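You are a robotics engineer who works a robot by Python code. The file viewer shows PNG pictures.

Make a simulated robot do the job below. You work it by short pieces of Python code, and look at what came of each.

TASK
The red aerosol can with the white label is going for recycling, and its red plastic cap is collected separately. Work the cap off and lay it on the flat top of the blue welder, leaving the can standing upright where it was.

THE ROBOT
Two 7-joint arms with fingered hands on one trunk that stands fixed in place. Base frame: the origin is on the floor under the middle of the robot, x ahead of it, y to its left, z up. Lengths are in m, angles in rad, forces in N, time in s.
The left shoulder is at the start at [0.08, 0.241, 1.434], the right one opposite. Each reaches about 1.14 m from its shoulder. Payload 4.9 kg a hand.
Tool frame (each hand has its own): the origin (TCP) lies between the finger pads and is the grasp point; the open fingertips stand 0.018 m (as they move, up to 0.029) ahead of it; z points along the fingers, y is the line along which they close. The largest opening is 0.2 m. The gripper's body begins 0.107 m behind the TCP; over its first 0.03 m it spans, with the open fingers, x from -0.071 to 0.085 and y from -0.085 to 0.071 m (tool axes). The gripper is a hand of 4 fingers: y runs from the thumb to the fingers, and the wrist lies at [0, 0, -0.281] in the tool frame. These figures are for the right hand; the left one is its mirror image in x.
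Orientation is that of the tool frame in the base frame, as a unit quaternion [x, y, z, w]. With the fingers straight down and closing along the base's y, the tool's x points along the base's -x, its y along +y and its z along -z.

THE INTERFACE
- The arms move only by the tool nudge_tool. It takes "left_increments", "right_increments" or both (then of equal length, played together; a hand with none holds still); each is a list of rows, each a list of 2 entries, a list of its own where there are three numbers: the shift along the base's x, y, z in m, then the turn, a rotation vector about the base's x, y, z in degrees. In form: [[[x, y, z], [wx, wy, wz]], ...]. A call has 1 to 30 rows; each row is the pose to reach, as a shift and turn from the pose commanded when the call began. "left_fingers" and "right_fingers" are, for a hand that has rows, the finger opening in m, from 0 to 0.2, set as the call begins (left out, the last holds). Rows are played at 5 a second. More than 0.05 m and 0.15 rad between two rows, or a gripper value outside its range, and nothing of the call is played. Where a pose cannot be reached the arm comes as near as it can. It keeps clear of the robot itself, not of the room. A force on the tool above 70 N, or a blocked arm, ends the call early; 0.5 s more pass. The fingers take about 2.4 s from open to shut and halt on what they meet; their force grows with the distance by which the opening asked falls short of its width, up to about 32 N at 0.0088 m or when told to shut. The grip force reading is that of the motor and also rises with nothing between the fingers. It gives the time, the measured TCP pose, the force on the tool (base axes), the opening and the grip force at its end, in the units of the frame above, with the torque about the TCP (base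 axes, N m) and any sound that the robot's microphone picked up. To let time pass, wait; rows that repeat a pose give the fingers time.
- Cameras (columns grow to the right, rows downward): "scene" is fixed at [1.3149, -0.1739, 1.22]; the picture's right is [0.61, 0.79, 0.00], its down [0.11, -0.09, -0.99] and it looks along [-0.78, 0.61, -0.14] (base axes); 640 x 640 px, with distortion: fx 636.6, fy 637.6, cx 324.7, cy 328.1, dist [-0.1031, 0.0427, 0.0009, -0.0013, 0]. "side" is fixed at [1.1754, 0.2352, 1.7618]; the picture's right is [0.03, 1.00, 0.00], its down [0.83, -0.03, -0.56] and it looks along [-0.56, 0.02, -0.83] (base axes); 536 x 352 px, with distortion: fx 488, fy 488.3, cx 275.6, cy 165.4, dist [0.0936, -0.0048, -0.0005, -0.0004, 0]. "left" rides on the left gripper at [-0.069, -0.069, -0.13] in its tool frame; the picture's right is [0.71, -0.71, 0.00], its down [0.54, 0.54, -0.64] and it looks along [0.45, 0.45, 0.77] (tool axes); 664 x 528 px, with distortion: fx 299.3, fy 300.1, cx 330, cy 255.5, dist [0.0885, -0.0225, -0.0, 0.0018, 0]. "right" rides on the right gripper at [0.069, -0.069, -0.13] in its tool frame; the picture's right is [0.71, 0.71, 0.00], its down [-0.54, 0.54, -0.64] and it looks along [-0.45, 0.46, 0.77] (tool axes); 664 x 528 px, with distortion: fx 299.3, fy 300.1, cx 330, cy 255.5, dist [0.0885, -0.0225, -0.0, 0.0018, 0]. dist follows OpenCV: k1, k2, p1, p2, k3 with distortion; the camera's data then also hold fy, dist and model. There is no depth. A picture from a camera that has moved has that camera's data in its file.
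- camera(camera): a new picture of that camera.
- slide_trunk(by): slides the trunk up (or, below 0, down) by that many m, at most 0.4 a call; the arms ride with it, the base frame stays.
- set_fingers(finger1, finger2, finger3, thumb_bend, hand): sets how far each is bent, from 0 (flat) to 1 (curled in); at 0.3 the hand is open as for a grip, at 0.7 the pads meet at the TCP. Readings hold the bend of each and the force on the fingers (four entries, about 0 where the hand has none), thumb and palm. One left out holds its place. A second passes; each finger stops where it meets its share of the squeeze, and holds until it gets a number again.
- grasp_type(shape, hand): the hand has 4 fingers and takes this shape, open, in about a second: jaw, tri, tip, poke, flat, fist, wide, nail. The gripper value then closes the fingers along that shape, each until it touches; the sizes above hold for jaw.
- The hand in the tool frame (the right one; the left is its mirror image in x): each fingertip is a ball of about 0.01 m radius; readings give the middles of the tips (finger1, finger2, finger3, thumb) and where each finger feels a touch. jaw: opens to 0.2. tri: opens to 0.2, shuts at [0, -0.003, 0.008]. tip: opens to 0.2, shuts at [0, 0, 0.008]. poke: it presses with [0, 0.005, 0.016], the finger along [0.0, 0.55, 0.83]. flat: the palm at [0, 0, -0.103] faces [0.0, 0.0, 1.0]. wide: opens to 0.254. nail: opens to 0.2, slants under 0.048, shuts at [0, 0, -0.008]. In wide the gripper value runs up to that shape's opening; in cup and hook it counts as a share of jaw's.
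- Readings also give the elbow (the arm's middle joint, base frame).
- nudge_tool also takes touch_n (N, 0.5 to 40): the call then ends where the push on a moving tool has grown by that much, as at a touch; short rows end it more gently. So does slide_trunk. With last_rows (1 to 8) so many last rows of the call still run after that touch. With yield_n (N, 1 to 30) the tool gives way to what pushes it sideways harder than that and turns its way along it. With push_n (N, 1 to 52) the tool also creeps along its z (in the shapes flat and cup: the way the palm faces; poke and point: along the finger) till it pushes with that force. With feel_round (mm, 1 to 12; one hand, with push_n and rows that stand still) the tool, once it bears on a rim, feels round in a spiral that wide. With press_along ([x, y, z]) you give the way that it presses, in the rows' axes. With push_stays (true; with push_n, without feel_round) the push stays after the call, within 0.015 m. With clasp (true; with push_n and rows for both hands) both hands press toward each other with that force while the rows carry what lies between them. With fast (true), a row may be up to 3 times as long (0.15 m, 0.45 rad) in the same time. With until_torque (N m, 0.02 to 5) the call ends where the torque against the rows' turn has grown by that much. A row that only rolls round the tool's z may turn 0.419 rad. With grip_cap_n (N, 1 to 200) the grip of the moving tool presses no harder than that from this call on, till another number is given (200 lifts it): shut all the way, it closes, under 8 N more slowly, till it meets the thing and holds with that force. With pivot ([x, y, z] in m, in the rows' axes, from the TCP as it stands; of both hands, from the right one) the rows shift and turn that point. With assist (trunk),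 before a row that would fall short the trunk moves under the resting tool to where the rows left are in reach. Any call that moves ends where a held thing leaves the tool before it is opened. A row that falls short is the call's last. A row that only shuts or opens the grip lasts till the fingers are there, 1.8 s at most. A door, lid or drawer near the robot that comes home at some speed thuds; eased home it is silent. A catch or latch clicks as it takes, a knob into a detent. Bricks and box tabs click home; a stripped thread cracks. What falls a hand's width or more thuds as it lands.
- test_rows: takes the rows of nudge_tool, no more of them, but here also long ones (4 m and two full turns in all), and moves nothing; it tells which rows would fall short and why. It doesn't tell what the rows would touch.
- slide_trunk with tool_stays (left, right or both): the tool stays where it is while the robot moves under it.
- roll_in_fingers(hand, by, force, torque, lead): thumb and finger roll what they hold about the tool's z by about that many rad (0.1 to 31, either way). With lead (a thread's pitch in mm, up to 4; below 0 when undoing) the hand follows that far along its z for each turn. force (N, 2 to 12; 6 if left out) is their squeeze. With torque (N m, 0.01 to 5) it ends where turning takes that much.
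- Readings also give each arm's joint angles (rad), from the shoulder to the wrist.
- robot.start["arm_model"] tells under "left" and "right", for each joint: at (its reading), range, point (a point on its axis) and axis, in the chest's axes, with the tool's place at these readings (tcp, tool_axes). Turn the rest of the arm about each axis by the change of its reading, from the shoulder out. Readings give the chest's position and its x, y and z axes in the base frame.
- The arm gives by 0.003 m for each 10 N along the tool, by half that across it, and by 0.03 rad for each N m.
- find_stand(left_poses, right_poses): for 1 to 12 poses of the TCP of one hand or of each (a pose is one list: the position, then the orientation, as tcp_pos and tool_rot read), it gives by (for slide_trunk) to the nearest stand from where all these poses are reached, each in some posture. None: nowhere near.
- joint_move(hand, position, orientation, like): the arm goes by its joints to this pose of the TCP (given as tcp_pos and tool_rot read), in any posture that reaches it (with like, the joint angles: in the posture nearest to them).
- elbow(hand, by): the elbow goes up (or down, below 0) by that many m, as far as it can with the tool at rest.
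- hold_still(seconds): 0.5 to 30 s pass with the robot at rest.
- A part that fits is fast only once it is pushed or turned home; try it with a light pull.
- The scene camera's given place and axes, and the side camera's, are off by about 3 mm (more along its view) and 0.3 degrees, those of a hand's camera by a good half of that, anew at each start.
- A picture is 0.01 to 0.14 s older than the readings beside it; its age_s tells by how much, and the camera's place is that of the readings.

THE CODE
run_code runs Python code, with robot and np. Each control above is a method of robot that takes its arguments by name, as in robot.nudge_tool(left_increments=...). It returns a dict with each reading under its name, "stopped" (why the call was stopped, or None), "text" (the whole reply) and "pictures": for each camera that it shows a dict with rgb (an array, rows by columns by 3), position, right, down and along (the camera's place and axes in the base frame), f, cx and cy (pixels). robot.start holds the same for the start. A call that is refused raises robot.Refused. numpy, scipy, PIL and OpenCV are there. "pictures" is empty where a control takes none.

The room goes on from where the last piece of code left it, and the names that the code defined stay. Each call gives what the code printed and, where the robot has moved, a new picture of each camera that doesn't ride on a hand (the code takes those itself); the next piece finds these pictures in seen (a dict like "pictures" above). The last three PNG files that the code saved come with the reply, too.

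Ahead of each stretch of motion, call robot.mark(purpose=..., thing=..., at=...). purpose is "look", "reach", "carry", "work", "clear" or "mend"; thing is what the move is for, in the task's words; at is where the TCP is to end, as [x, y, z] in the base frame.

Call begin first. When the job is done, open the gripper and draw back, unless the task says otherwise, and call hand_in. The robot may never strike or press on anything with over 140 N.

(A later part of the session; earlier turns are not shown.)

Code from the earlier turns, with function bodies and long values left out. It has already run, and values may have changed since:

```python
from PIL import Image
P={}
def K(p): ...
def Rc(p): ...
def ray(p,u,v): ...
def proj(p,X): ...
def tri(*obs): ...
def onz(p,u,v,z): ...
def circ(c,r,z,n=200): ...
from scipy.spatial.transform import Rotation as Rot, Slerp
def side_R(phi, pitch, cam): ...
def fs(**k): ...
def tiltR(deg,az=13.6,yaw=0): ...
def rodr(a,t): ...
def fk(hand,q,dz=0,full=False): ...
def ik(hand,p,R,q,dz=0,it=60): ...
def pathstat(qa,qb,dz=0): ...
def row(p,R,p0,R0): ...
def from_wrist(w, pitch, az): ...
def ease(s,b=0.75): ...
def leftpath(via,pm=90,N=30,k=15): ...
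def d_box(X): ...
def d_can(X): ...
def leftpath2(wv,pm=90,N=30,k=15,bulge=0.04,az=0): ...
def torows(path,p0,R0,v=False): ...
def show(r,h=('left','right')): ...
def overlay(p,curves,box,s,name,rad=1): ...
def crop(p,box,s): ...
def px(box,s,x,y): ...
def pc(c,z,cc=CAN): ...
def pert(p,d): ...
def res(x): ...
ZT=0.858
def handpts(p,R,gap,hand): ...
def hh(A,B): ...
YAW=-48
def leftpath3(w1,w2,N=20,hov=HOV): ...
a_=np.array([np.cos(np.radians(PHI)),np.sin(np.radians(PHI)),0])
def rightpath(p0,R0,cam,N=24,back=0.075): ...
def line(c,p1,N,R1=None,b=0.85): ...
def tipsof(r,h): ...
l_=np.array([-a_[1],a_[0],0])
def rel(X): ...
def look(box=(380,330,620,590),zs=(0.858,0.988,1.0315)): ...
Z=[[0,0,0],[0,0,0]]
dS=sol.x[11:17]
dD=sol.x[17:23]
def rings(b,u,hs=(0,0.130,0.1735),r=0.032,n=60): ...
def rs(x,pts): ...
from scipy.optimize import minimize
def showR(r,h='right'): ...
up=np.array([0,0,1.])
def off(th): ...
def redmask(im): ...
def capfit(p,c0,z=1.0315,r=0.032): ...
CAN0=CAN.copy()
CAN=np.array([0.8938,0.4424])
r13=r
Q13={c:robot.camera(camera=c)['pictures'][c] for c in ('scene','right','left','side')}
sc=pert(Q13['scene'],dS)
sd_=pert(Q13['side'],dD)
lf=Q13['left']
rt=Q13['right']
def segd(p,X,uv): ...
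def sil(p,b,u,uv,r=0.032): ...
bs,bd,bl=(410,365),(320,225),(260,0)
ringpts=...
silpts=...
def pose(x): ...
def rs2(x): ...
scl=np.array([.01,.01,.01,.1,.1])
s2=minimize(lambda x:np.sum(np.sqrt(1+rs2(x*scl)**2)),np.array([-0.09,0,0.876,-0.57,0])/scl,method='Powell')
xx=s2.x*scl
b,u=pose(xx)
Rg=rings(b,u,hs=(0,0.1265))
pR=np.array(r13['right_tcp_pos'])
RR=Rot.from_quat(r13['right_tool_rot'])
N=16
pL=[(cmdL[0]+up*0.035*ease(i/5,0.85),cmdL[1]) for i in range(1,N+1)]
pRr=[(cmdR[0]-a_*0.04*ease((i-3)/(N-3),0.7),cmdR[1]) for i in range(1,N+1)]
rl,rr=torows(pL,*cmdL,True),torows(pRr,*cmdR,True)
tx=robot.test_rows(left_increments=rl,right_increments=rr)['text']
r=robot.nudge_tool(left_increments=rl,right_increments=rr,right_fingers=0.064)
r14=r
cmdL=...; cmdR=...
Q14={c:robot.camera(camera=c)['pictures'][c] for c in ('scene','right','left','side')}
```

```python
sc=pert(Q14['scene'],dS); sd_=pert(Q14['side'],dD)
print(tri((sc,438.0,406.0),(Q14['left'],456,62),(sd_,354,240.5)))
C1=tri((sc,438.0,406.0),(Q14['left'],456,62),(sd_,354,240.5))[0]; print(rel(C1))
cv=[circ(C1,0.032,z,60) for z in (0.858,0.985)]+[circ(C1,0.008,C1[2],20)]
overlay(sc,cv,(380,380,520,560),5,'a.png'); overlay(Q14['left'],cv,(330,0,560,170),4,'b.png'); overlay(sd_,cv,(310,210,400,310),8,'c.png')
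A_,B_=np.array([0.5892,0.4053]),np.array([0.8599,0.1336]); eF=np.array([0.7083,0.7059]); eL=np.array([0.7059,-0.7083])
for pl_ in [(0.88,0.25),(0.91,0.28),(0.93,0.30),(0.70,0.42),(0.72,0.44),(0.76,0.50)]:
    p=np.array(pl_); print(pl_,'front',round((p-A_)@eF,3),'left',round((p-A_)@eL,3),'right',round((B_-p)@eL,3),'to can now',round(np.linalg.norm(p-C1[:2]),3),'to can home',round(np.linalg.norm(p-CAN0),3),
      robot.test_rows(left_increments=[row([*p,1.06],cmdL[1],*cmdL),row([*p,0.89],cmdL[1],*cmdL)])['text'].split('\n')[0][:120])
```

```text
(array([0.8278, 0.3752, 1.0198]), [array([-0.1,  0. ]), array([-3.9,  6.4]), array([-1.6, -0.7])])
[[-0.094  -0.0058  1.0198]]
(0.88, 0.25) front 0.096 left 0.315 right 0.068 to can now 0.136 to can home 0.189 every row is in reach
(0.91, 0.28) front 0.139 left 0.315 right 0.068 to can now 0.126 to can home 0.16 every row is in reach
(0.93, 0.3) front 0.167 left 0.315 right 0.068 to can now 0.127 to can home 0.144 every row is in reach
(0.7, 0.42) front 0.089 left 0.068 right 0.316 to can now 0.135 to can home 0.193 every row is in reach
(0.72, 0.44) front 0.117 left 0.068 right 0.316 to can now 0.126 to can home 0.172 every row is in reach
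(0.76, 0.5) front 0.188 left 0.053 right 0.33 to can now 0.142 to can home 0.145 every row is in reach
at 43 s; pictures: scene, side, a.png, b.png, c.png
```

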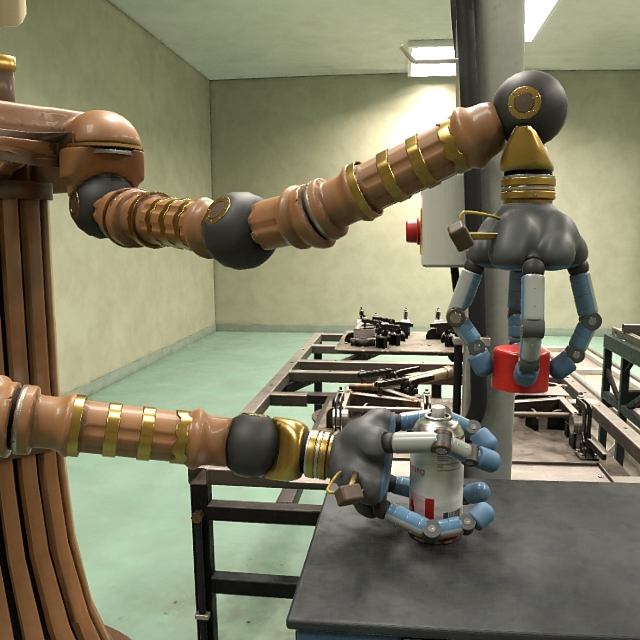

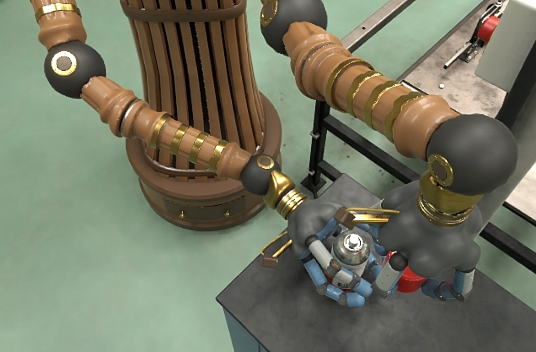

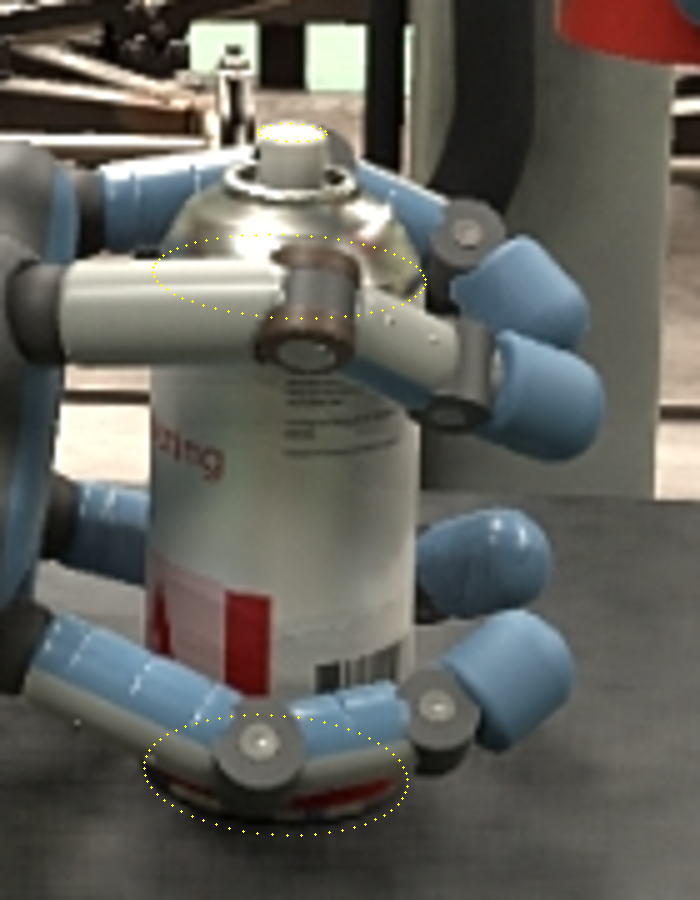

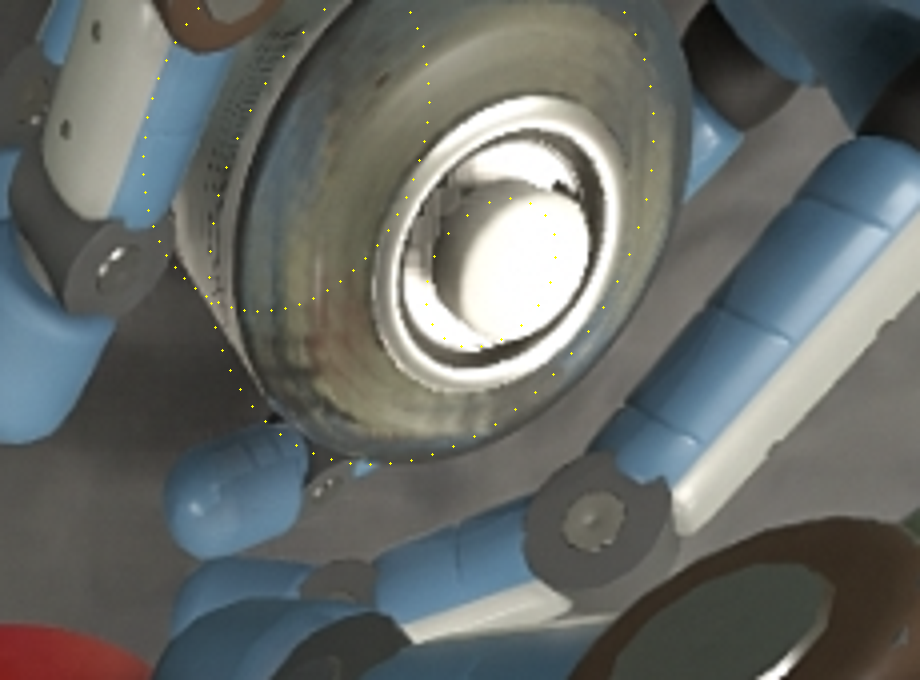

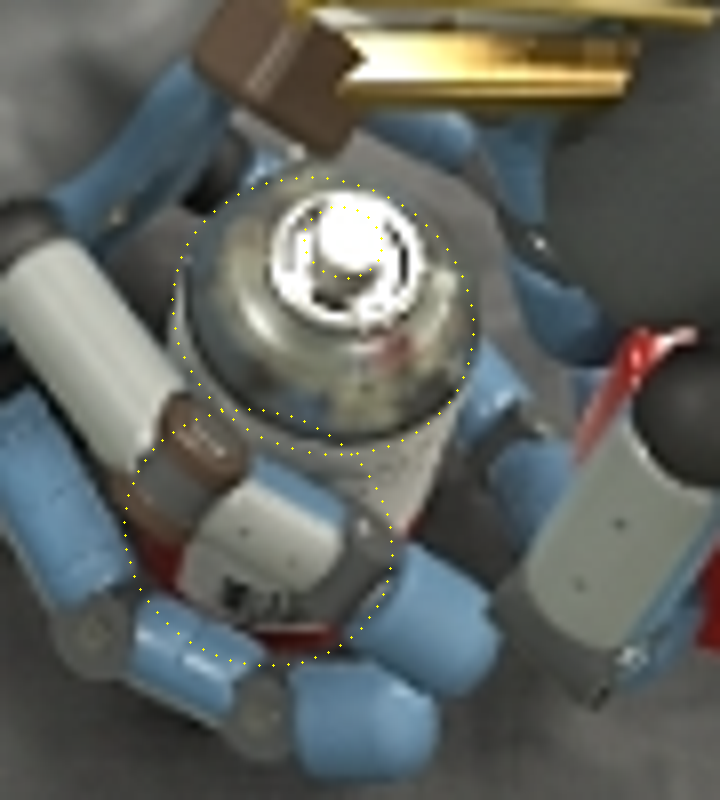

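```python
rp=[(Q14['left'],px((330,0),4,x,y)) for x,y in [(238,240),(270,400),(380,462),(520,415),(640,285),(690,120),(285,60)]]+[(sd_,px((310,210),8,x,y)) for x,y in [(183,290),(225,390),(340,442),(440,410),(478,320),(215,215)]]+[(sc,px((380,380),5,424,284))]
def rr_(x): return np.array([segd(p,circ(x[:2],0.0318,x[2],700),uv) for p,uv in rp])
s3=minimize(lambda x:(rr_(x*0.01)**2).sum(),[82.5,37.8,98.7],method='Nelder-Mead'); C1=s3.x*0.01; print(C1,rel(C1),rr_(C1).round(1))
def d_can1(X,c):
    rho=np.linalg.norm(X[:,:2]-c[:2],axis=1)
    return np.minimum(np.hypot(np.maximum(0,rho-0.0325),np.maximum(0,X[:,2]-0.995)),np.hypot(np.maximum(0,rho-0.018),np.maximum(0,X[:,2]-1.022)))
def bez(P_,s):
    P_=[np.array(p,float) for p in P_]
    while len(P_)>1: P_=[(1-s)*a+s*b for a,b in zip(P_[:-1],P_[1:])]
    return P_[0]
PLACE=np.array([0.90,0.28]); N=26
latfix=float(np.clip(rel(C1)[0,1]-rel(r14['right_tcp_pos'])[0,1],-0.004,0.004))
p0=cmdR[0]; RE=np.array([0.70,0.10,0.965]); pRr=[]
for i in range(1,N+1):
    s=ease((i-3)/17,0.9); base=bez([p0,p0-0.12*a_,p0-0.22*a_,RE-0.013*up],s)
    pRr.append((base+(0.013*up+latfix*l_)*ease(i/3,0.5),cmdR[1]))
q0=cmdL[0]; offL=np.array(r14['left_tcp_pos'])-q0; E=np.array([*PLACE,0.912]); RLp=tiltR(0,0,YAW+45); sl=Slerp([0,1],Rot.concatenate([cmdL[1],RLp])); pL=[]
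for i in range(1,N+1):
    s=ease((i-8)/(N-8),0.9)
    pL.append((bez([q0,q0+[0.008,-0.10,0],E+[0,0,0.19],E+[0,0,0.10],E],s),sl(float(np.clip(ease((i-8)/11,0.9),0,1)))))
for i in range(N):
    g=min(0.135,0.064+0.0165*i); HRr=handpts(*pRr[i],g,'right'); HL=handpts(*pL[i],0.064,'left')
    HL=(np.r_[HL[0],circ(pL[i][0],0.028,pL[i][0][2]-0.031,12)],np.r_[HL[1],np.full(12,0.005)])
    print(i+1,pRr[i][0].round(3),pL[i][0].round(3),'R-can',(d_can1(HRr[0],C1)-HRr[1]).min().round(3),'R-top',((HRr[0][:,2]-HRr[1]).min()-ZT).round(3),'L-can',(d_can1(HL[0],C1)-HL[1]).min().round(3),'hands',hh(HL,HRr).round(3))
rl,rr=torows(pL,*cmdL,True),torows(pRr,*cmdR,True)
print(robot.test_rows(left_increments=rl,right_increments=rr)['text'])
q=np.array(r14['left_joint angles'])
for p,R in pL: q,ok=ik('left',p,R.as_matrix(),q,-0.15)
print(ok,q.round(2),fk('left',q,-0.15)[0][[3,5]])
q=np.array(r14['right_joint angles'])
for p,R in pRr: q,ok=ik('right',p,R.as_matrix(),q,-0.15)
print(ok,q.round(2),fk('right',q,-0.15)[0][[3,5]])
```

```text
[0.8254 0.3743 0.9878] [[-0.0964 -0.0048  0.9878]] [1.7 0.2 0.3 0.7 0.6 2.3 2.7 1.7 0.8 0.5 1.6 1.2 2.  2.9]
1 [0.861 0.411 0.941] [0.895 0.441 1.078] R-can 0.0 R-top 0.016 L-can 0.047 hands 0.06
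2 [0.862 0.409 0.946] [0.895 0.441 1.078] R-can 0.005 R-top 0.019 L-can 0.047 hands 0.051
3 [0.863 0.409 0.95 ] [0.895 0.441 1.078] R-can 0.01 R-top 0.02 L-can 0.047 hands 0.043
4 [0.859 0.405 0.95 ] [0.895 0.441 1.078] R-can 0.012 R-top 0.019 L-can 0.047 hands 0.042
5 [0.851 0.398 0.95 ] [0.895 0.441 1.078] R-can 0.014 R-top 0.017 L-can 0.047 hands 0.045
6 [0.839 0.387 0.95 ] [0.895 0.441 1.078] R-can 0.014 R-top 0.017 L-can 0.047 hands 0.054
7 [0.824 0.373 0.95 ] [0.895 0.441 1.078] R-can 0.011 R-top 0.017 L-can 0.047 hands 0.067
8 [0.807 0.357 0.95 ] [0.895 0.441 1.078] R-can 0.015 R-top 0.017 L-can 0.047 hands 0.081
9 [0.79  0.339 0.95 ] [0.895 0.436 1.078] R-can 0.023 R-top 0.017 L-can 0.046 hands 0.097
10 [0.772 0.318 0.951] [0.896 0.425 1.079] R-can 0.039 R-top 0.017 L-can 0.044 hands 0.109
11 [0.756 0.296 0.952] [0.897 0.41  1.079] R-can 0.059 R-top 0.018 L-can 0.038 hands 0.121
12 [0.741 0.272 0.952] [0.898 0.391 1.08 ] R-can 0.081 R-top 0.019 L-can 0.034 hands 0.133
13 [0.728 0.246 0.954] [0.899 0.372 1.08 ] R-can 0.105 R-top 0.02 L-can 0.035 hands 0.144
14 [0.718 0.219 0.955] [0.9   0.352 1.079] R-can 0.129 R-top 0.022 L-can 0.036 hands 0.156
15 [0.711 0.191 0.957] [0.9   0.334 1.076] R-can 0.152 R-top 0.024 L-can 0.041 hands 0.167
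16 [0.706 0.165 0.959] [0.9   0.318 1.07 ] R-can 0.174 R-top 0.026 L-can 0.044 hands 0.176
17 [0.704 0.14  0.961] [0.9   0.305 1.06 ] R-can 0.195 R-top 0.028 L-can 0.048 hands 0.181
18 [0.703 0.119 0.963] [0.9   0.296 1.046] R-can 0.212 R-top 0.03 L-can 0.047 hands 0.184
19 [0.703 0.104 0.964] [0.9   0.289 1.028] R-can 0.224 R-top 0.031 L-can 0.048 hands 0.184
20 [0.703 0.097 0.965] [0.9   0.284 1.008] R-can 0.23 R-top 0.032 L-can 0.044 hands 0.18
21 [0.703 0.097 0.965] [0.9   0.282 0.986] R-can 0.23 R-top 0.032 L-can 0.039 hands 0.175
22 [0.703 0.097 0.965] [0.9   0.281 0.964] R-can 0.23 R-top 0.032 L-can 0.038 hands 0.173
23 [0.703 0.097 0.965] [0.9   0.28  0.945] R-can 0.23 R-top 0.032 L-can 0.032 hands 0.174
24 [0.703 0.097 0.965] [0.9   0.28  0.929] R-can 0.23 R-top 0.032 L-can 0.032 hands 0.177
25 [0.703 0.097 0.965] [0.9   0.28  0.917] R-can 0.23 R-top 0.032 L-can 0.032 hands 0.179
26 [0.703 0.097 0.965] [0.9   0.28  0.912] R-can 0.23 R-top 0.032 L-can 0.032 hands 0.18
max step 0.0221 0.103
max step 0.0289 0.0
every row is in reach
left fingertips at the last pose, as now bent (base frame): [[0.935, 0.277, 0.905], [0.902, 0.318, 0.905], [0.859, 0.283, 0.904], [0.897, 0.24, 0.904]]
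right fingertips at the last pose, as now bent (base frame): [[0.726, 0.079, 0.933], [0.686, 0.123, 0.933], [0.691, 0.127, 0.992], [0.73, 0.083, 0.992]]
True [-0.21  1.18  0.76  0.78 -0.7  -1.77  1.21] [[0.5004 0.1813 1.1411]
 [0.9    0.28   1.1927]]
True [ 0.8   1.02 -1.94  2.01 -0.58 -0.6  -0.81] [[ 0.367  -0.4816  1.0382]
 [ 0.4947 -0.09    0.9898]]
at 43 s; pictures: scene, side
```

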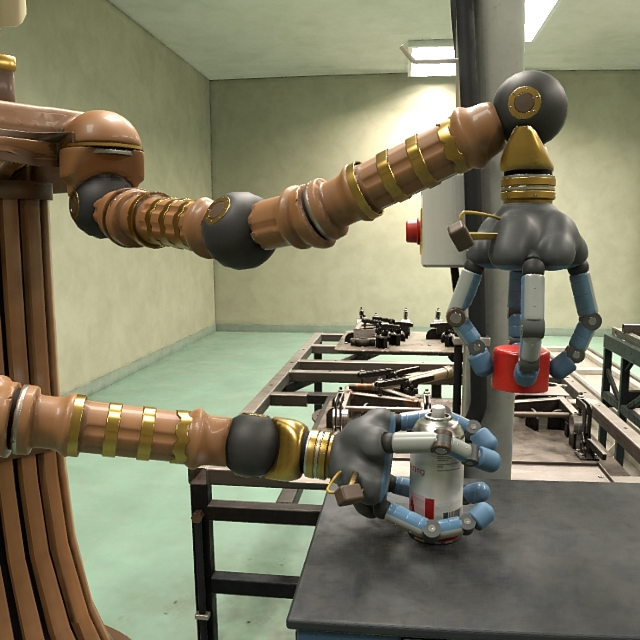

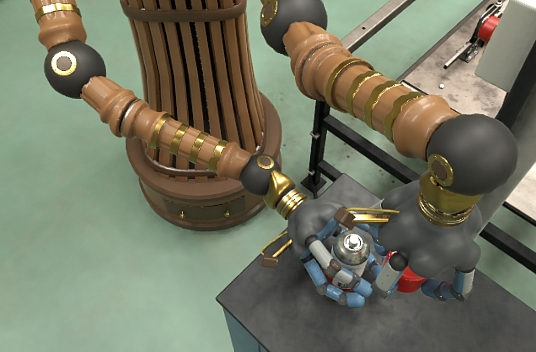

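```python
p0=cmdR[0]; RE=np.array([0.72,0.14,0.965]); pRr=[]
for i in range(1,N+1):
    s=ease((i-3)/17,0.9); base=bez([p0,p0-0.12*a_,p0-0.21*a_,RE-0.013*up+0.003*l_],s)
    pRr.append((base+(0.013*up-0.003*l_)*ease(i/3,0.5),cmdR[1]))
m=[];
for i in range(N):
    HRr=handpts(*pRr[i],min(0.145,0.064+0.0165*i),'right'); HL=handpts(*pL[i],0.064,'left')
    m.append([(d_can1(HRr[0],C1)-HRr[1]).min(),(HRr[0][:,2]-HRr[1]).min()-ZT,hh(HL,HRr)])
print(np.min(m[3:],0)); assert np.min(m[3:])>0.009
rr=torows(pRr,*cmdR,True); tx=robot.test_rows(left_increments=rl,right_increments=rr)['text']; assert tx.startswith('every')
robot.mark(purpose='carry',thing='red plastic cap',at=[0.90,0.28,0.894])
r=robot.nudge_tool(left_increments=rl,right_increments=rr,right_fingers=0.145); r15=r
if r['stopped'] is None: cmdL=pL[-1]; cmdR=pRr[-1]
print([l for l in r['text'].split('\n') if 'heard' in l]); showR(r,'left'); show(r,('right',))
Q15={c:robot.camera(camera=c)['pictures'][c] for c in ('scene','right','left','side')}
pl=np.array(r['left_tcp_pos'])
overlay(pert(Q15['scene'],dS),[circ(pl,0.0325,pl[2]-0.035,50),circ(pl,0.0325,ZT,50),circ(C1,0.032,ZT,50)],(280,380,520,620),4,'a.png')
```

```text
[0.0112 0.0158 0.058 ]
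max step 0.0251 0.0
[]
stopped None 49.2 {}
  left tcp_pos [0.8996, 0.2825, 0.9116]
  left tool_rot [0.028, 1.0, 0.0, 0.0]
  left contact_force [0.1, 0.2, 0.1]
  left mean force None
  left wrist_torque [0.01, 0.0, 0.02]
  left finger_gap 0.0619
  left finger_force 32.6
  left bend [0.6, 0.59, 0.58, 0.57]
  left finger forces [29.2, 28.0, 35.0, 0.1, 32.2, 0.1]
  left fingertips [[-0.036, -0.0021, 0.0064], [-0.0005, 0.0367, 0.007], [0.0414, 0.0002, 0.0079], [0.0, -0.0411, 0.008]]
  left touch [[-0.0302, -0.0018, 0.0073], [0.001, 0.0311, 0.0068], [0.0349, -0.0013, 0.0082], [0.0016, -0.0346, 0.0077]]
  left joint angles [-0.225, 1.155, 0.754, 0.848, -0.698, -1.801, 1.185]
[[-0.0788 -0.1497  0.9052]
 [-0.0763 -0.0972  0.9046]
 [-0.1317 -0.0932  0.9037]
 [-0.1319 -0.1517  0.9036]]
stopped None t 49.2
right {'tcp_pos': [0.7192, 0.1417, 0.9652], 'tool_rot': [-0.508, 0.535, -0.016, 0.675], 'contact_force': [-0.8, -0.9, 0.1], 'wrist_torque': [0.0, -0.06, 0.0], 'finger_gap': 0.1422, 'finger_force': 0.1, 'finger forces': [0.0, 0.0, 0.0, 0.0, 0.1, 0.0], 'joint angles': [0.677, 1.012, -1.885, 1.948, -0.555, -0.644, -0.819], 'elbow': [0.3936, -0.4416, 1.0379]}
chest [0.0064, 0.0002, 1.2844]
at 49 s; pictures: scene, side, a.png
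```

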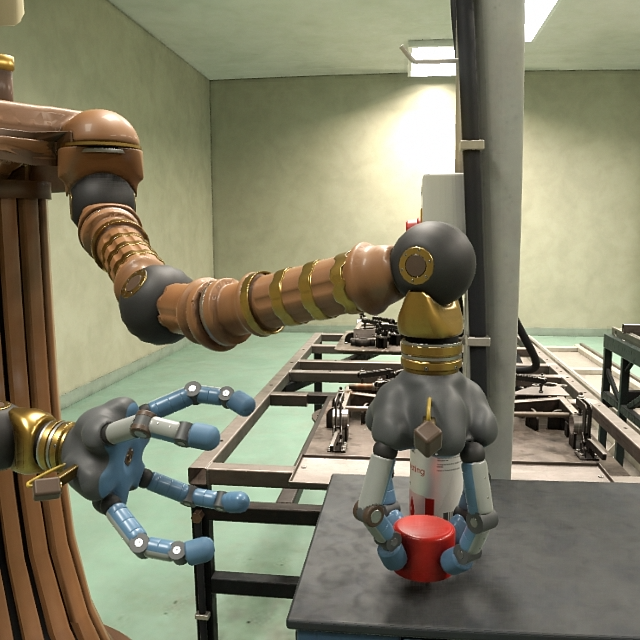

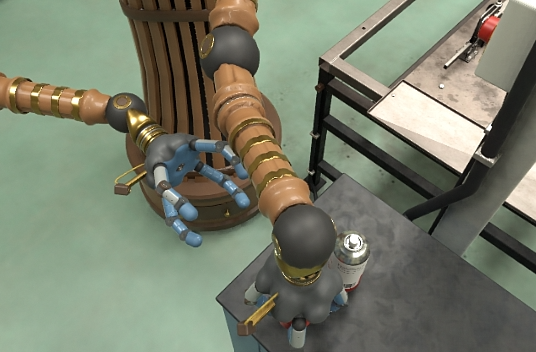

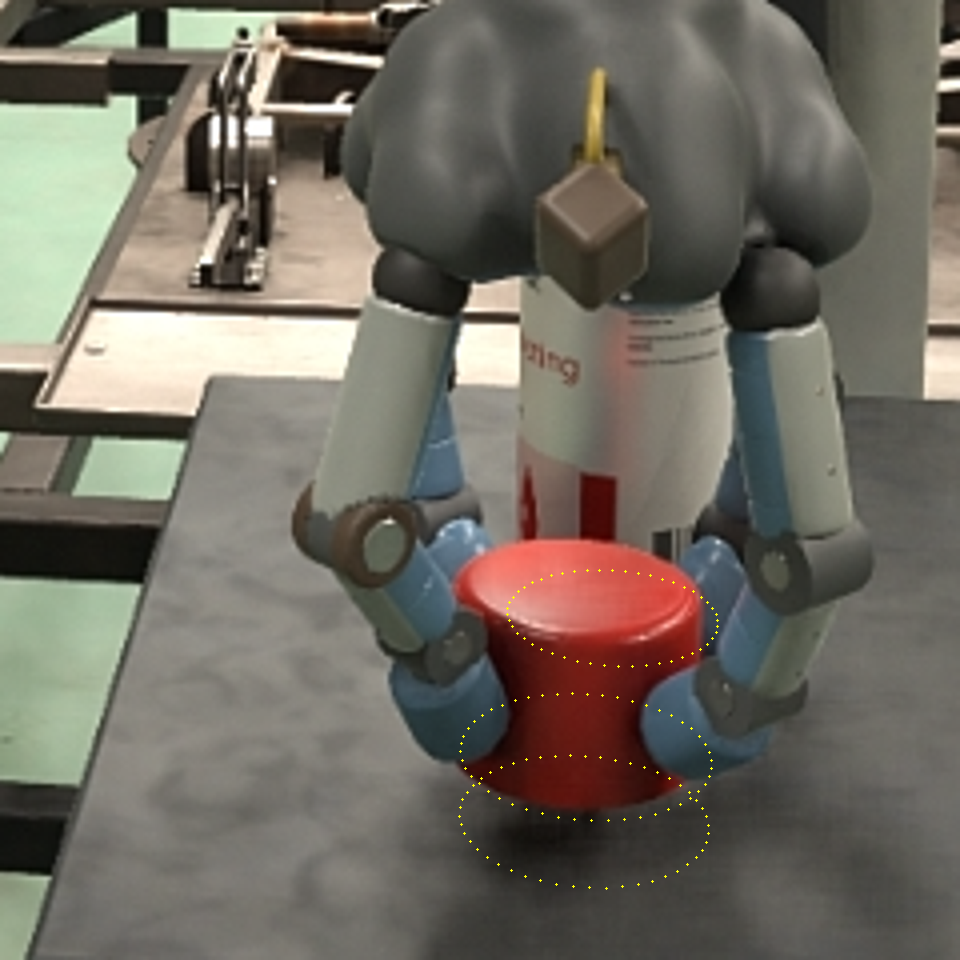

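```python
dz=[0.004,0.008,0.012,0.015,0.017,0.019,0.0205,0.022,0.0235,0.025]
robot.mark(purpose='carry',thing='red plastic cap',at=[0.90,0.282,0.892])
r=robot.nudge_tool(left_increments=[[[0,0,-d],[0,0,0]] for d in dz],touch_n=3); r16=r
showR(r,'left')
Q16={c:robot.camera(camera=c)['pictures'][c] for c in ('scene','right','left','side')}
pl=np.array(r['left_tcp_pos'])
overlay(pert(Q16['scene'],dS),[circ(pl,0.0325,ZT,50)],(330,460,520,620),5,'a.png')
overlay(Q16['right'],[circ(pl,0.0325,ZT,30),circ(C1,0.032,ZT,30),circ(C1,0.032,0.987,30)],(0,0,664,528),1.6,'b.png')
```

```text
stopped stopped in row 9 (left hand): the force on the tool changed by as much as was asked; the commanded pose now lies on the row's line, as far along as the tool got 51.5 {}
  left tcp_pos [0.8997, 0.2807, 0.8931]
  left tool_rot [0.027, 1.0, 0.001, 0.0]
  left contact_force [-0.2, 0.4, 0.9]
  left mean force None
  left wrist_torque [0.03, 0.01, 0.02]
  left finger_gap 0.0616
  left finger_force 32.1
  left bend [0.6, 0.59, 0.58, 0.57]
  left finger forces [28.8, 27.6, 34.6, 0.0, 32.3, 0.1]
  left fingertips [[-0.037, -0.0021, 0.007], [-0.0005, 0.0367, 0.007], [0.0414, 0.0002, 0.0079], [0.0, -0.0411, 0.008]]
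  left touch [[-0.0298, -0.0005, 0.007], [0.0015, 0.0308, 0.0063], [0.0358, -0.0015, 0.008], [0.0008, -0.0346, 0.0079]]
  left joint angles [-0.22, 1.143, 0.756, 0.822, -0.689, -1.768, 1.197]
[[-0.0792 -0.1518  0.8861]
 [-0.0775 -0.0985  0.8862]
 [-0.1329 -0.0946  0.8852]
 [-0.1329 -0.1531  0.885 ]]
at 51 s; pictures: scene, side, a.png, b.png
```

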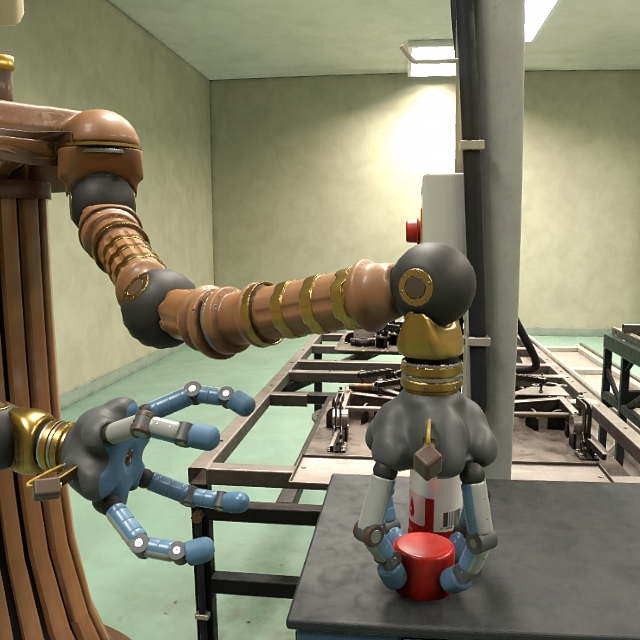

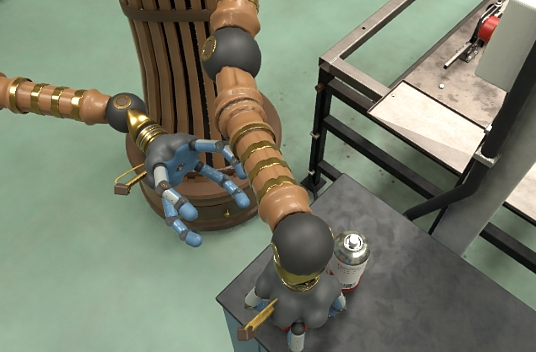

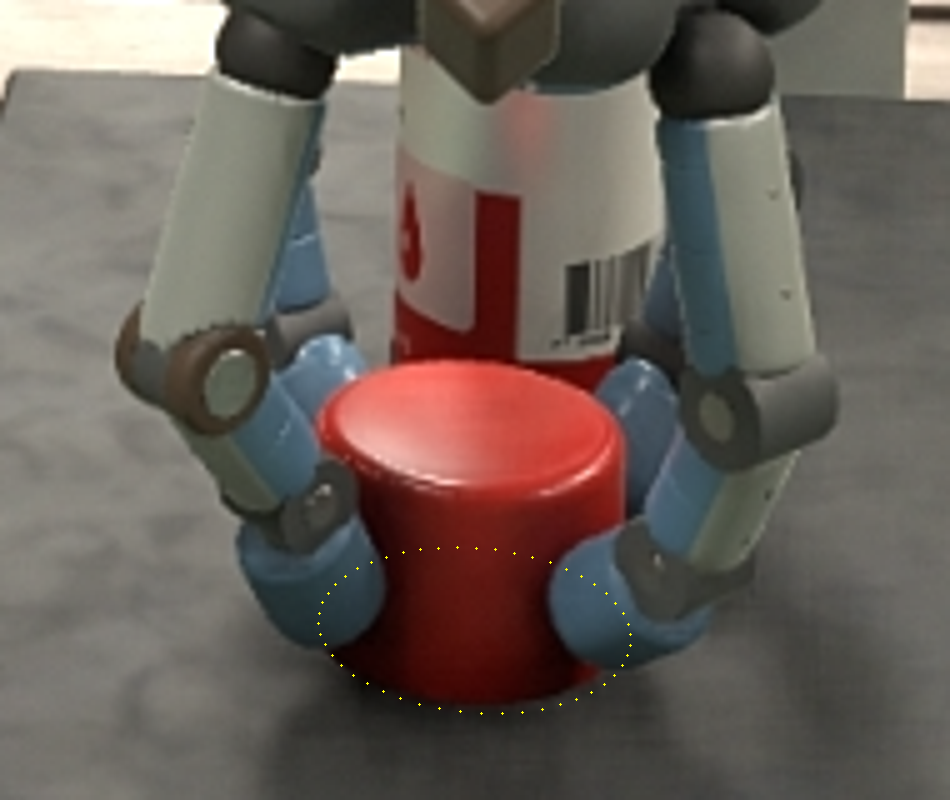

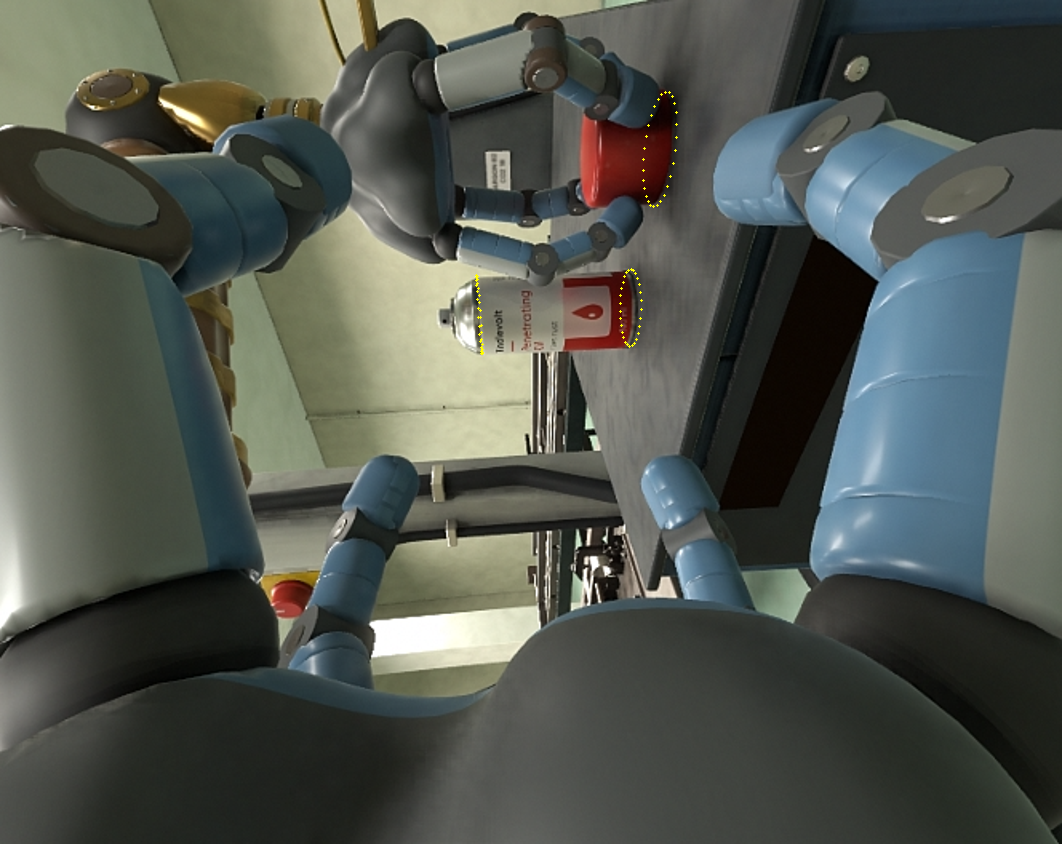

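```python
cmdL=(np.array([0.90,0.28,0.8925]),cmdL[1]); pm=np.array(r16['left_tcp_pos'])
C2=np.array([0.8252,0.3752]); T=np.array([*C2,0.970]); S0=cmdL[0]; N=22
way=np.array([S0,S0+[0,0,0.06],S0+[-0.004,0.005,0.125],[*(0.5*(S0[:2]+C2)),1.062],[*(C2+[0.006,-0.008]),1.045],[*C2,1.005],T])
tt=np.r_[0,np.cumsum(np.linalg.norm(np.diff(way,axis=0),axis=1))]; from scipy.interpolate import PchipInterpolator
sp=PchipInterpolator(tt/tt[-1],way)
pL=[(sp(float(ease((i-2)/(N-2),0.9))),cmdL[1]) for i in range(1,N+1)]
dd=[]
for p,R in pL:
    H=handpts(p,R,0.10,'left'); dd.append((d_can1(H[0],C2)-H[1]).min())
print(np.round(dd,3)); assert min(dd)>0.012
rl=torows(pL,*cmdL,True); tx=robot.test_rows(left_increments=rl)['text']; assert tx.startswith('every'),tx
robot.mark(purpose='mend',thing='red aerosol can',at=[float(v) for v in T])
r=robot.nudge_tool(left_increments=rl,left_fingers=0.10); r17=r
if r['stopped'] is None: cmdL=pL[-1]
CAN=C2
print([l for l in r['text'].split('\n') if 'heard' in l]); showR(r,'left')
Q17={c:robot.camera(camera=c)['pictures'][c] for c in ('scene','right','left','side')}
cv=[circ(C2,0.032,z,50) for z in (ZT,0.987)]+[circ(C2,0.008,1.021,20)]
overlay(pert(Q17['scene'],dS),cv,(330,370,540,620),4,'a.png'); overlay(Q17['left'],cv,(0,0,664,528),1.6,'b.png')
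```

```text
[0.027 0.027 0.029 0.032 0.032 0.032 0.032 0.035 0.035 0.036 0.038 0.034
 0.031 0.027 0.026 0.028 0.025 0.018 0.018 0.018 0.018 0.018]
max step 0.0264 0.0
[]
stopped None 57.2 {}
  left tcp_pos [0.8239, 0.3767, 0.9707]
  left tool_rot [0.027, 1.0, 0.0, 0.0]
  left contact_force [0.5, 0.7, -0.1]
  left mean force None
  left wrist_torque [0.0, -0.02, 0.01]
  left finger_gap 0.1007
  left finger_force 0.0
  left bend [0.5, 0.5, 0.5, 0.5]
  left finger forces [0.0, 0.1, 0.0, 0.0, 0.0, 0.1]
  left fingertips [[-0.0586, 0.0002, 0.0085], [0.0006, 0.0594, 0.0077], [0.0592, 0.0002, 0.0087], [0.0001, -0.0592, 0.0077]]
  left touch None
  left joint angles [-0.361, 1.283, 1.194, 1.229, -1.159, -1.806, 0.754]
[[ 0.0415 -0.0394  0.9622]
 [ 0.0417  0.0443  0.963 ]
 [-0.0416  0.0441  0.962 ]
 [-0.042  -0.0397  0.963 ]]
at 57 s; pictures: scene, side, a.png, b.png
```

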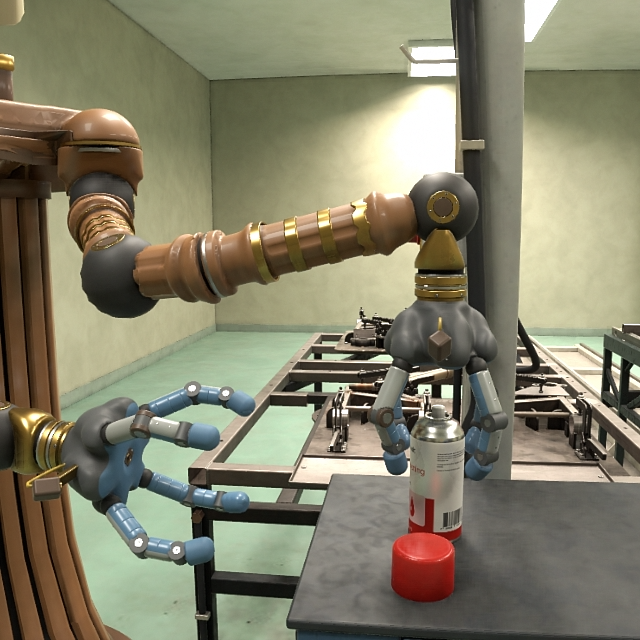

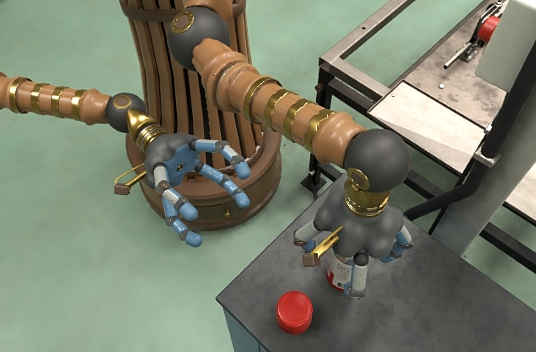

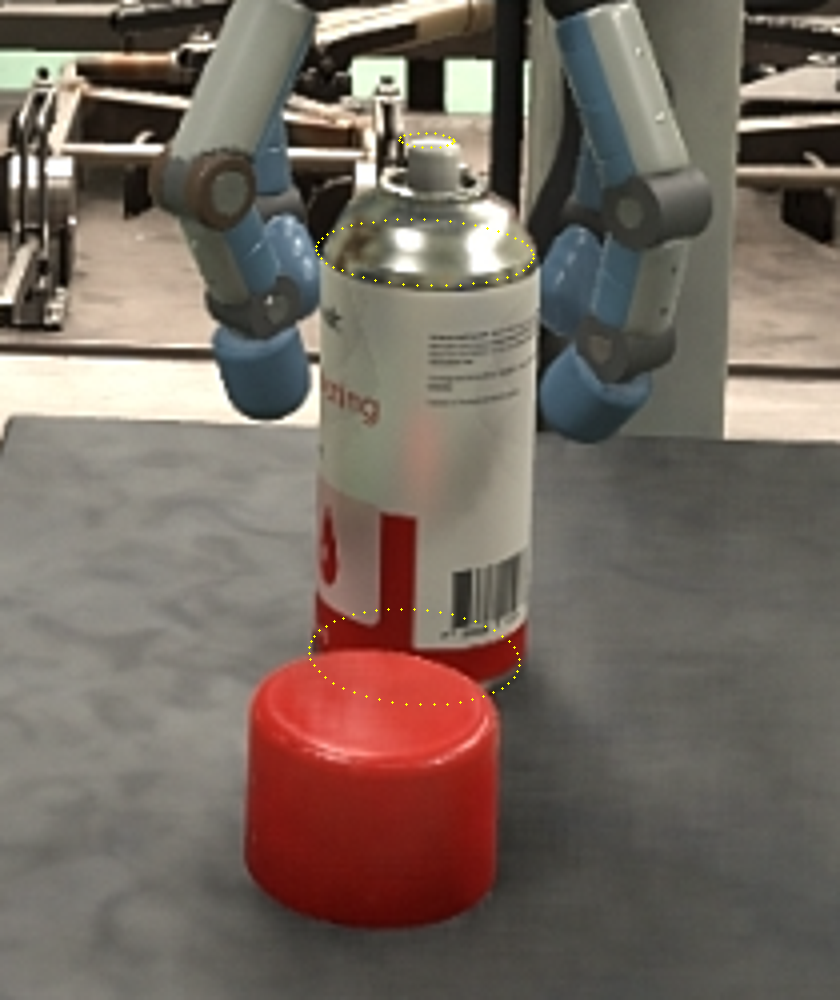

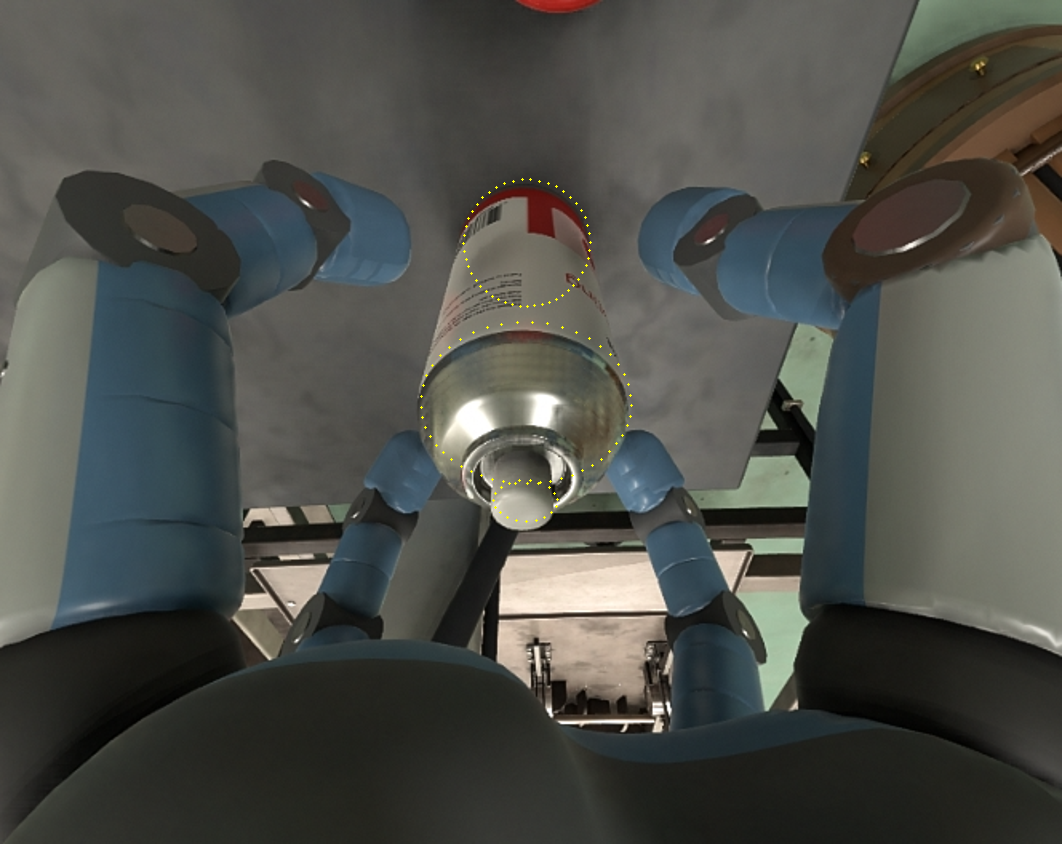

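```python
robot.mark(purpose='mend',thing='red aerosol can',at=[float(v) for v in T])
r=robot.nudge_tool(left_increments=[Z,Z],left_fingers=0.045,grip_cap_n=15); r18=r
showR(r,'left')
Q18={c:robot.camera(camera=c)['pictures'][c] for c in ('scene','left')}
overlay(pert(Q18['scene'],dS),cv,(330,370,540,620),4,'a.png'); overlay(Q18['left'],cv,(0,0,664,528),1.6,'b.png')
```

```text
stopped None 58.6 {}
  left tcp_pos [0.824, 0.3767, 0.9702]
  left tool_rot [0.028, 1.0, 0.0, 0.0]
  left contact_force [0.3, -0.2, -0.4]
  left mean force [0.0, 0.31, 0.07]
  left wrist_torque [-0.02, 0.02, -0.01]
  left finger_gap 0.0641
  left finger_force 14.9
  left bend [0.58, 0.58, 0.58, 0.57]
  left finger forces [11.4, 13.0, 12.8, 0.1, 11.4, 0.0]
  left fingertips [[-0.0392, -0.0006, 0.0069], [-0.0004, 0.0394, 0.007], [0.04, 0.0004, 0.007], [0.0004, -0.0398, 0.0072]]
  left touch [[-0.0322, -0.001, 0.007], [-0.0001, 0.0319, 0.0077], [0.0332, -0.0011, 0.0068], [-0.0005, -0.0325, 0.0074]]
  left joint angles [-0.361, 1.283, 1.194, 1.229, -1.157, -1.806, 0.752]
[[ 0.0273 -0.0263  0.9633]
 [ 0.0284  0.0294  0.9632]
 [-0.0278  0.0306  0.9632]
 [-0.0284 -0.0258  0.963 ]]
at 59 s; pictures: scene, side, a.png, b.png
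```

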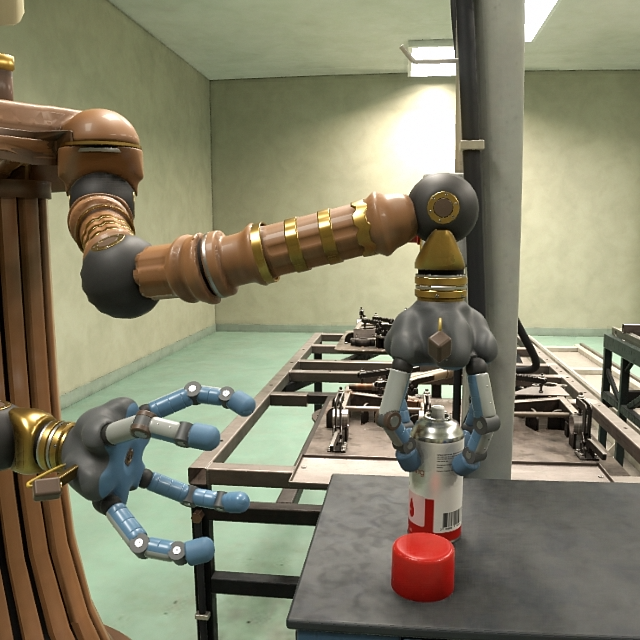

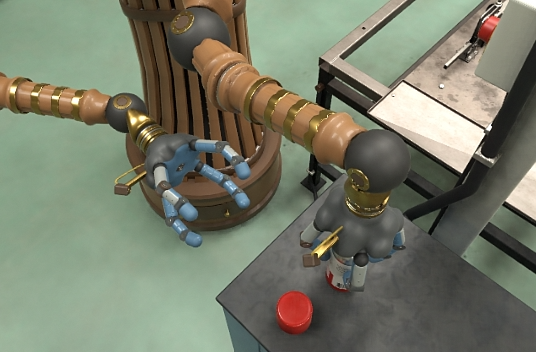

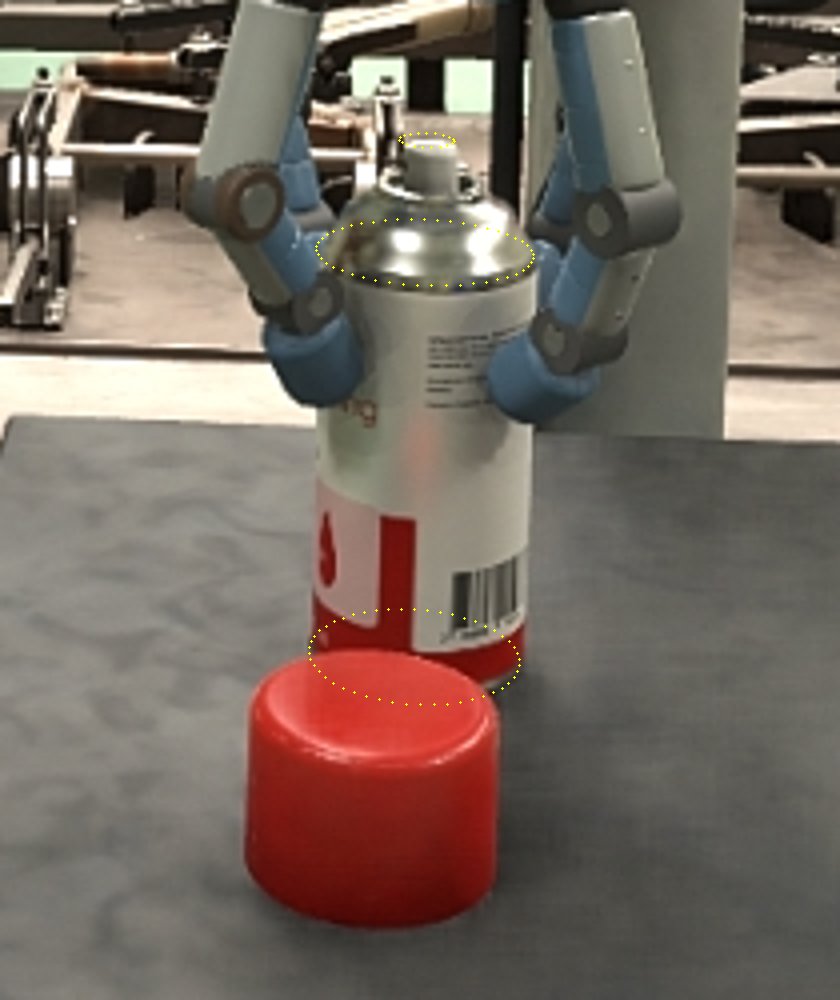

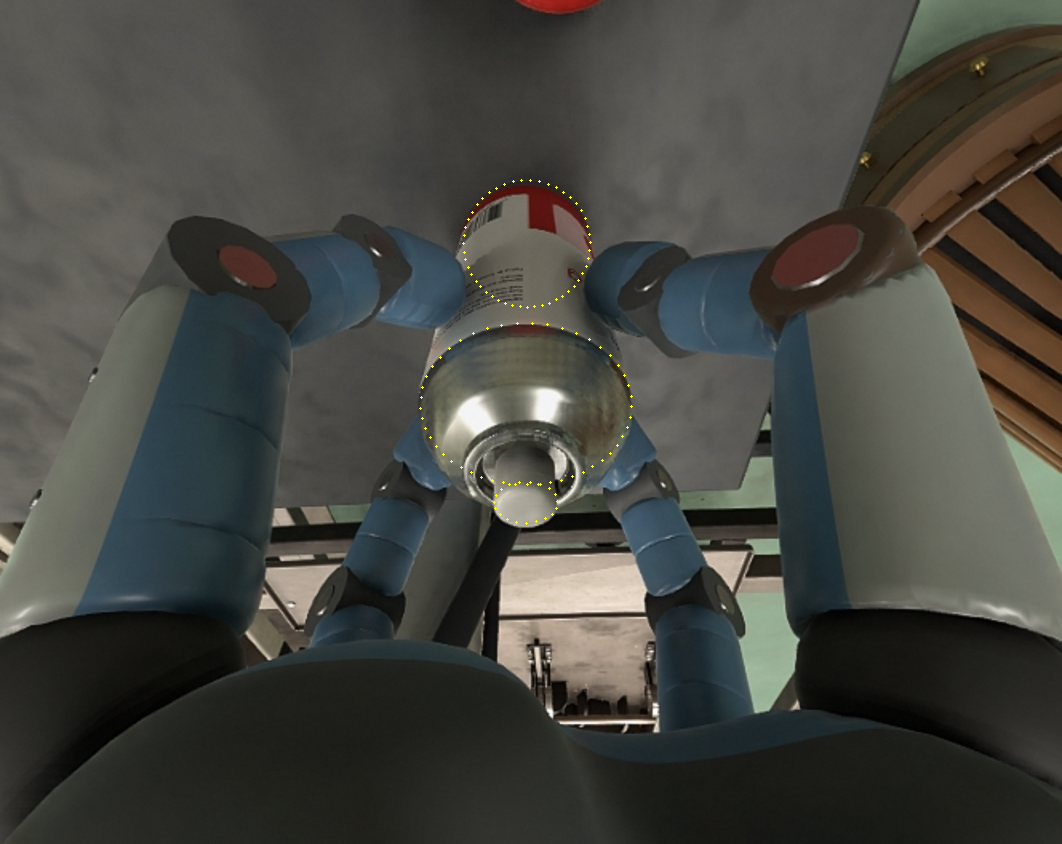

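```python
HOME=np.array([0.892,0.4398]); pm=np.array(r18['left_tcp_pos']); p0,R0=cmdL
dxy=np.r_[HOME-pm[:2],0]; R1=Rot.from_euler('z',-11,degrees=True)*R0; sl=Slerp([0,1],Rot.concatenate([R0,R1])); N=12; pL=[]
for i in range(1,N+1):
    s=float(np.clip(ease((i-1)/(N-2),0.9),0,1)); h=0.014*ease(i/3,0.7)-0.009*ease((i-8)/4,0.7)
    pL.append((p0+dxy*s+up*h,sl(s)))
rl=torows(pL,*cmdL,True); tx=robot.test_rows(left_increments=rl)['text']; assert tx.startswith('every'),tx
robot.mark(purpose='mend',thing='red aerosol can',at=[float(HOME[0]),float(HOME[1]),0.970])
r=robot.nudge_tool(left_increments=rl); r19=r; showR(r,'left')
if r['stopped'] is None and min(np.array(r['left_finger forces'])[[0,1,2,4]])>5:
    cmdL=pL[-1]
    r=robot.nudge_tool(left_increments=[[[0,0,-d],[0,0,0]] for d in (0.002,0.0035,0.005,0.006,0.007,0.008,0.009)],touch_n=3); r20=r; showR(r,'left')
Q20={c:robot.camera(camera=c)['pictures'][c] for c in ('scene','left','right')}
im=Image.new('RGB',(1320,1080)); im.paste(crop(P['scene'],(460,380,570,560),6),(0,0)); im.paste(crop(Q20['scene'],(460,380,570,560),6),(660,0)); im.save('a.png')
```

```text
max step 0.0133 0.0275
stopped None 62.0 {}
  left tcp_pos [0.8922, 0.4395, 0.9751]
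  left tool_rot [0.119, 0.993, 0.0, 0.0]
  left contact_force [0.1, -0.3, -3.1]
  left mean force None
  left wrist_torque [-0.02, -0.04, 0.01]
  left finger_gap 0.0641
  left finger_force 14.5
  left bend [0.58, 0.58, 0.58, 0.57]
  left finger forces [11.1, 12.4, 12.9, 0.1, 11.3, 0.0]
  left fingertips [[-0.0392, -0.0006, 0.0069], [-0.0004, 0.0394, 0.007], [0.04, 0.0004, 0.007], [0.0004, -0.0398, 0.0072]]
  left touch [[-0.0319, -0.0002, 0.0069], [-0.0003, 0.0325, 0.0083], [0.0329, -0.0012, 0.0068], [0.0003, -0.0329, 0.0064]]
  left joint angles [-0.093, 1.381, 1.143, 0.766, -1.122, -1.712, 0.733]
[[ 0.1144 -0.0298  0.9682]
 [ 0.1256  0.0248  0.9681]
 [ 0.0706  0.0362  0.9681]
 [ 0.0597 -0.0192  0.9679]]
stopped stopped in row 7 (left hand): the force on the tool changed by as much as was asked; the commanded pose now lies on the row's line, as far along as the tool got 63.9 {}
  left tcp_pos [0.8923, 0.4391, 0.9696]
  left tool_rot [0.119, 0.993, -0.001, 0.0]
  left contact_force [0.5, -0.8, -2.2]
  left mean force None
  left wrist_torque [-0.05, 0.0, 0.0]
  left finger_gap 0.0642
  left finger_force 14.6
  left bend [0.59, 0.58, 0.58, 0.57]
  left finger forces [11.8, 12.5, 13.1, 0.0, 11.9, 0.1]
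  left fingertips [[-0.0392, -0.0006, 0.0069], [-0.0004, 0.0394, 0.007], [0.04, 0.0004, 0.007], [0.0004, -0.0398, 0.0072]]
  left touch [[-0.0322, 0.0006, 0.0074], [0.0001, 0.0324, 0.008], [0.0333, -0.0005, 0.007], [0.0003, -0.0323, 0.0068]]
  left joint angles [-0.089, 1.374, 1.141, 0.761, -1.117, -1.707, 0.737]
[[ 0.1142 -0.0301  0.9627]
 [ 0.1254  0.0245  0.9625]
 [ 0.0704  0.0358  0.9626]
 [ 0.0595 -0.0195  0.9625]]
at 64 s; pictures: scene, side, a.png
```

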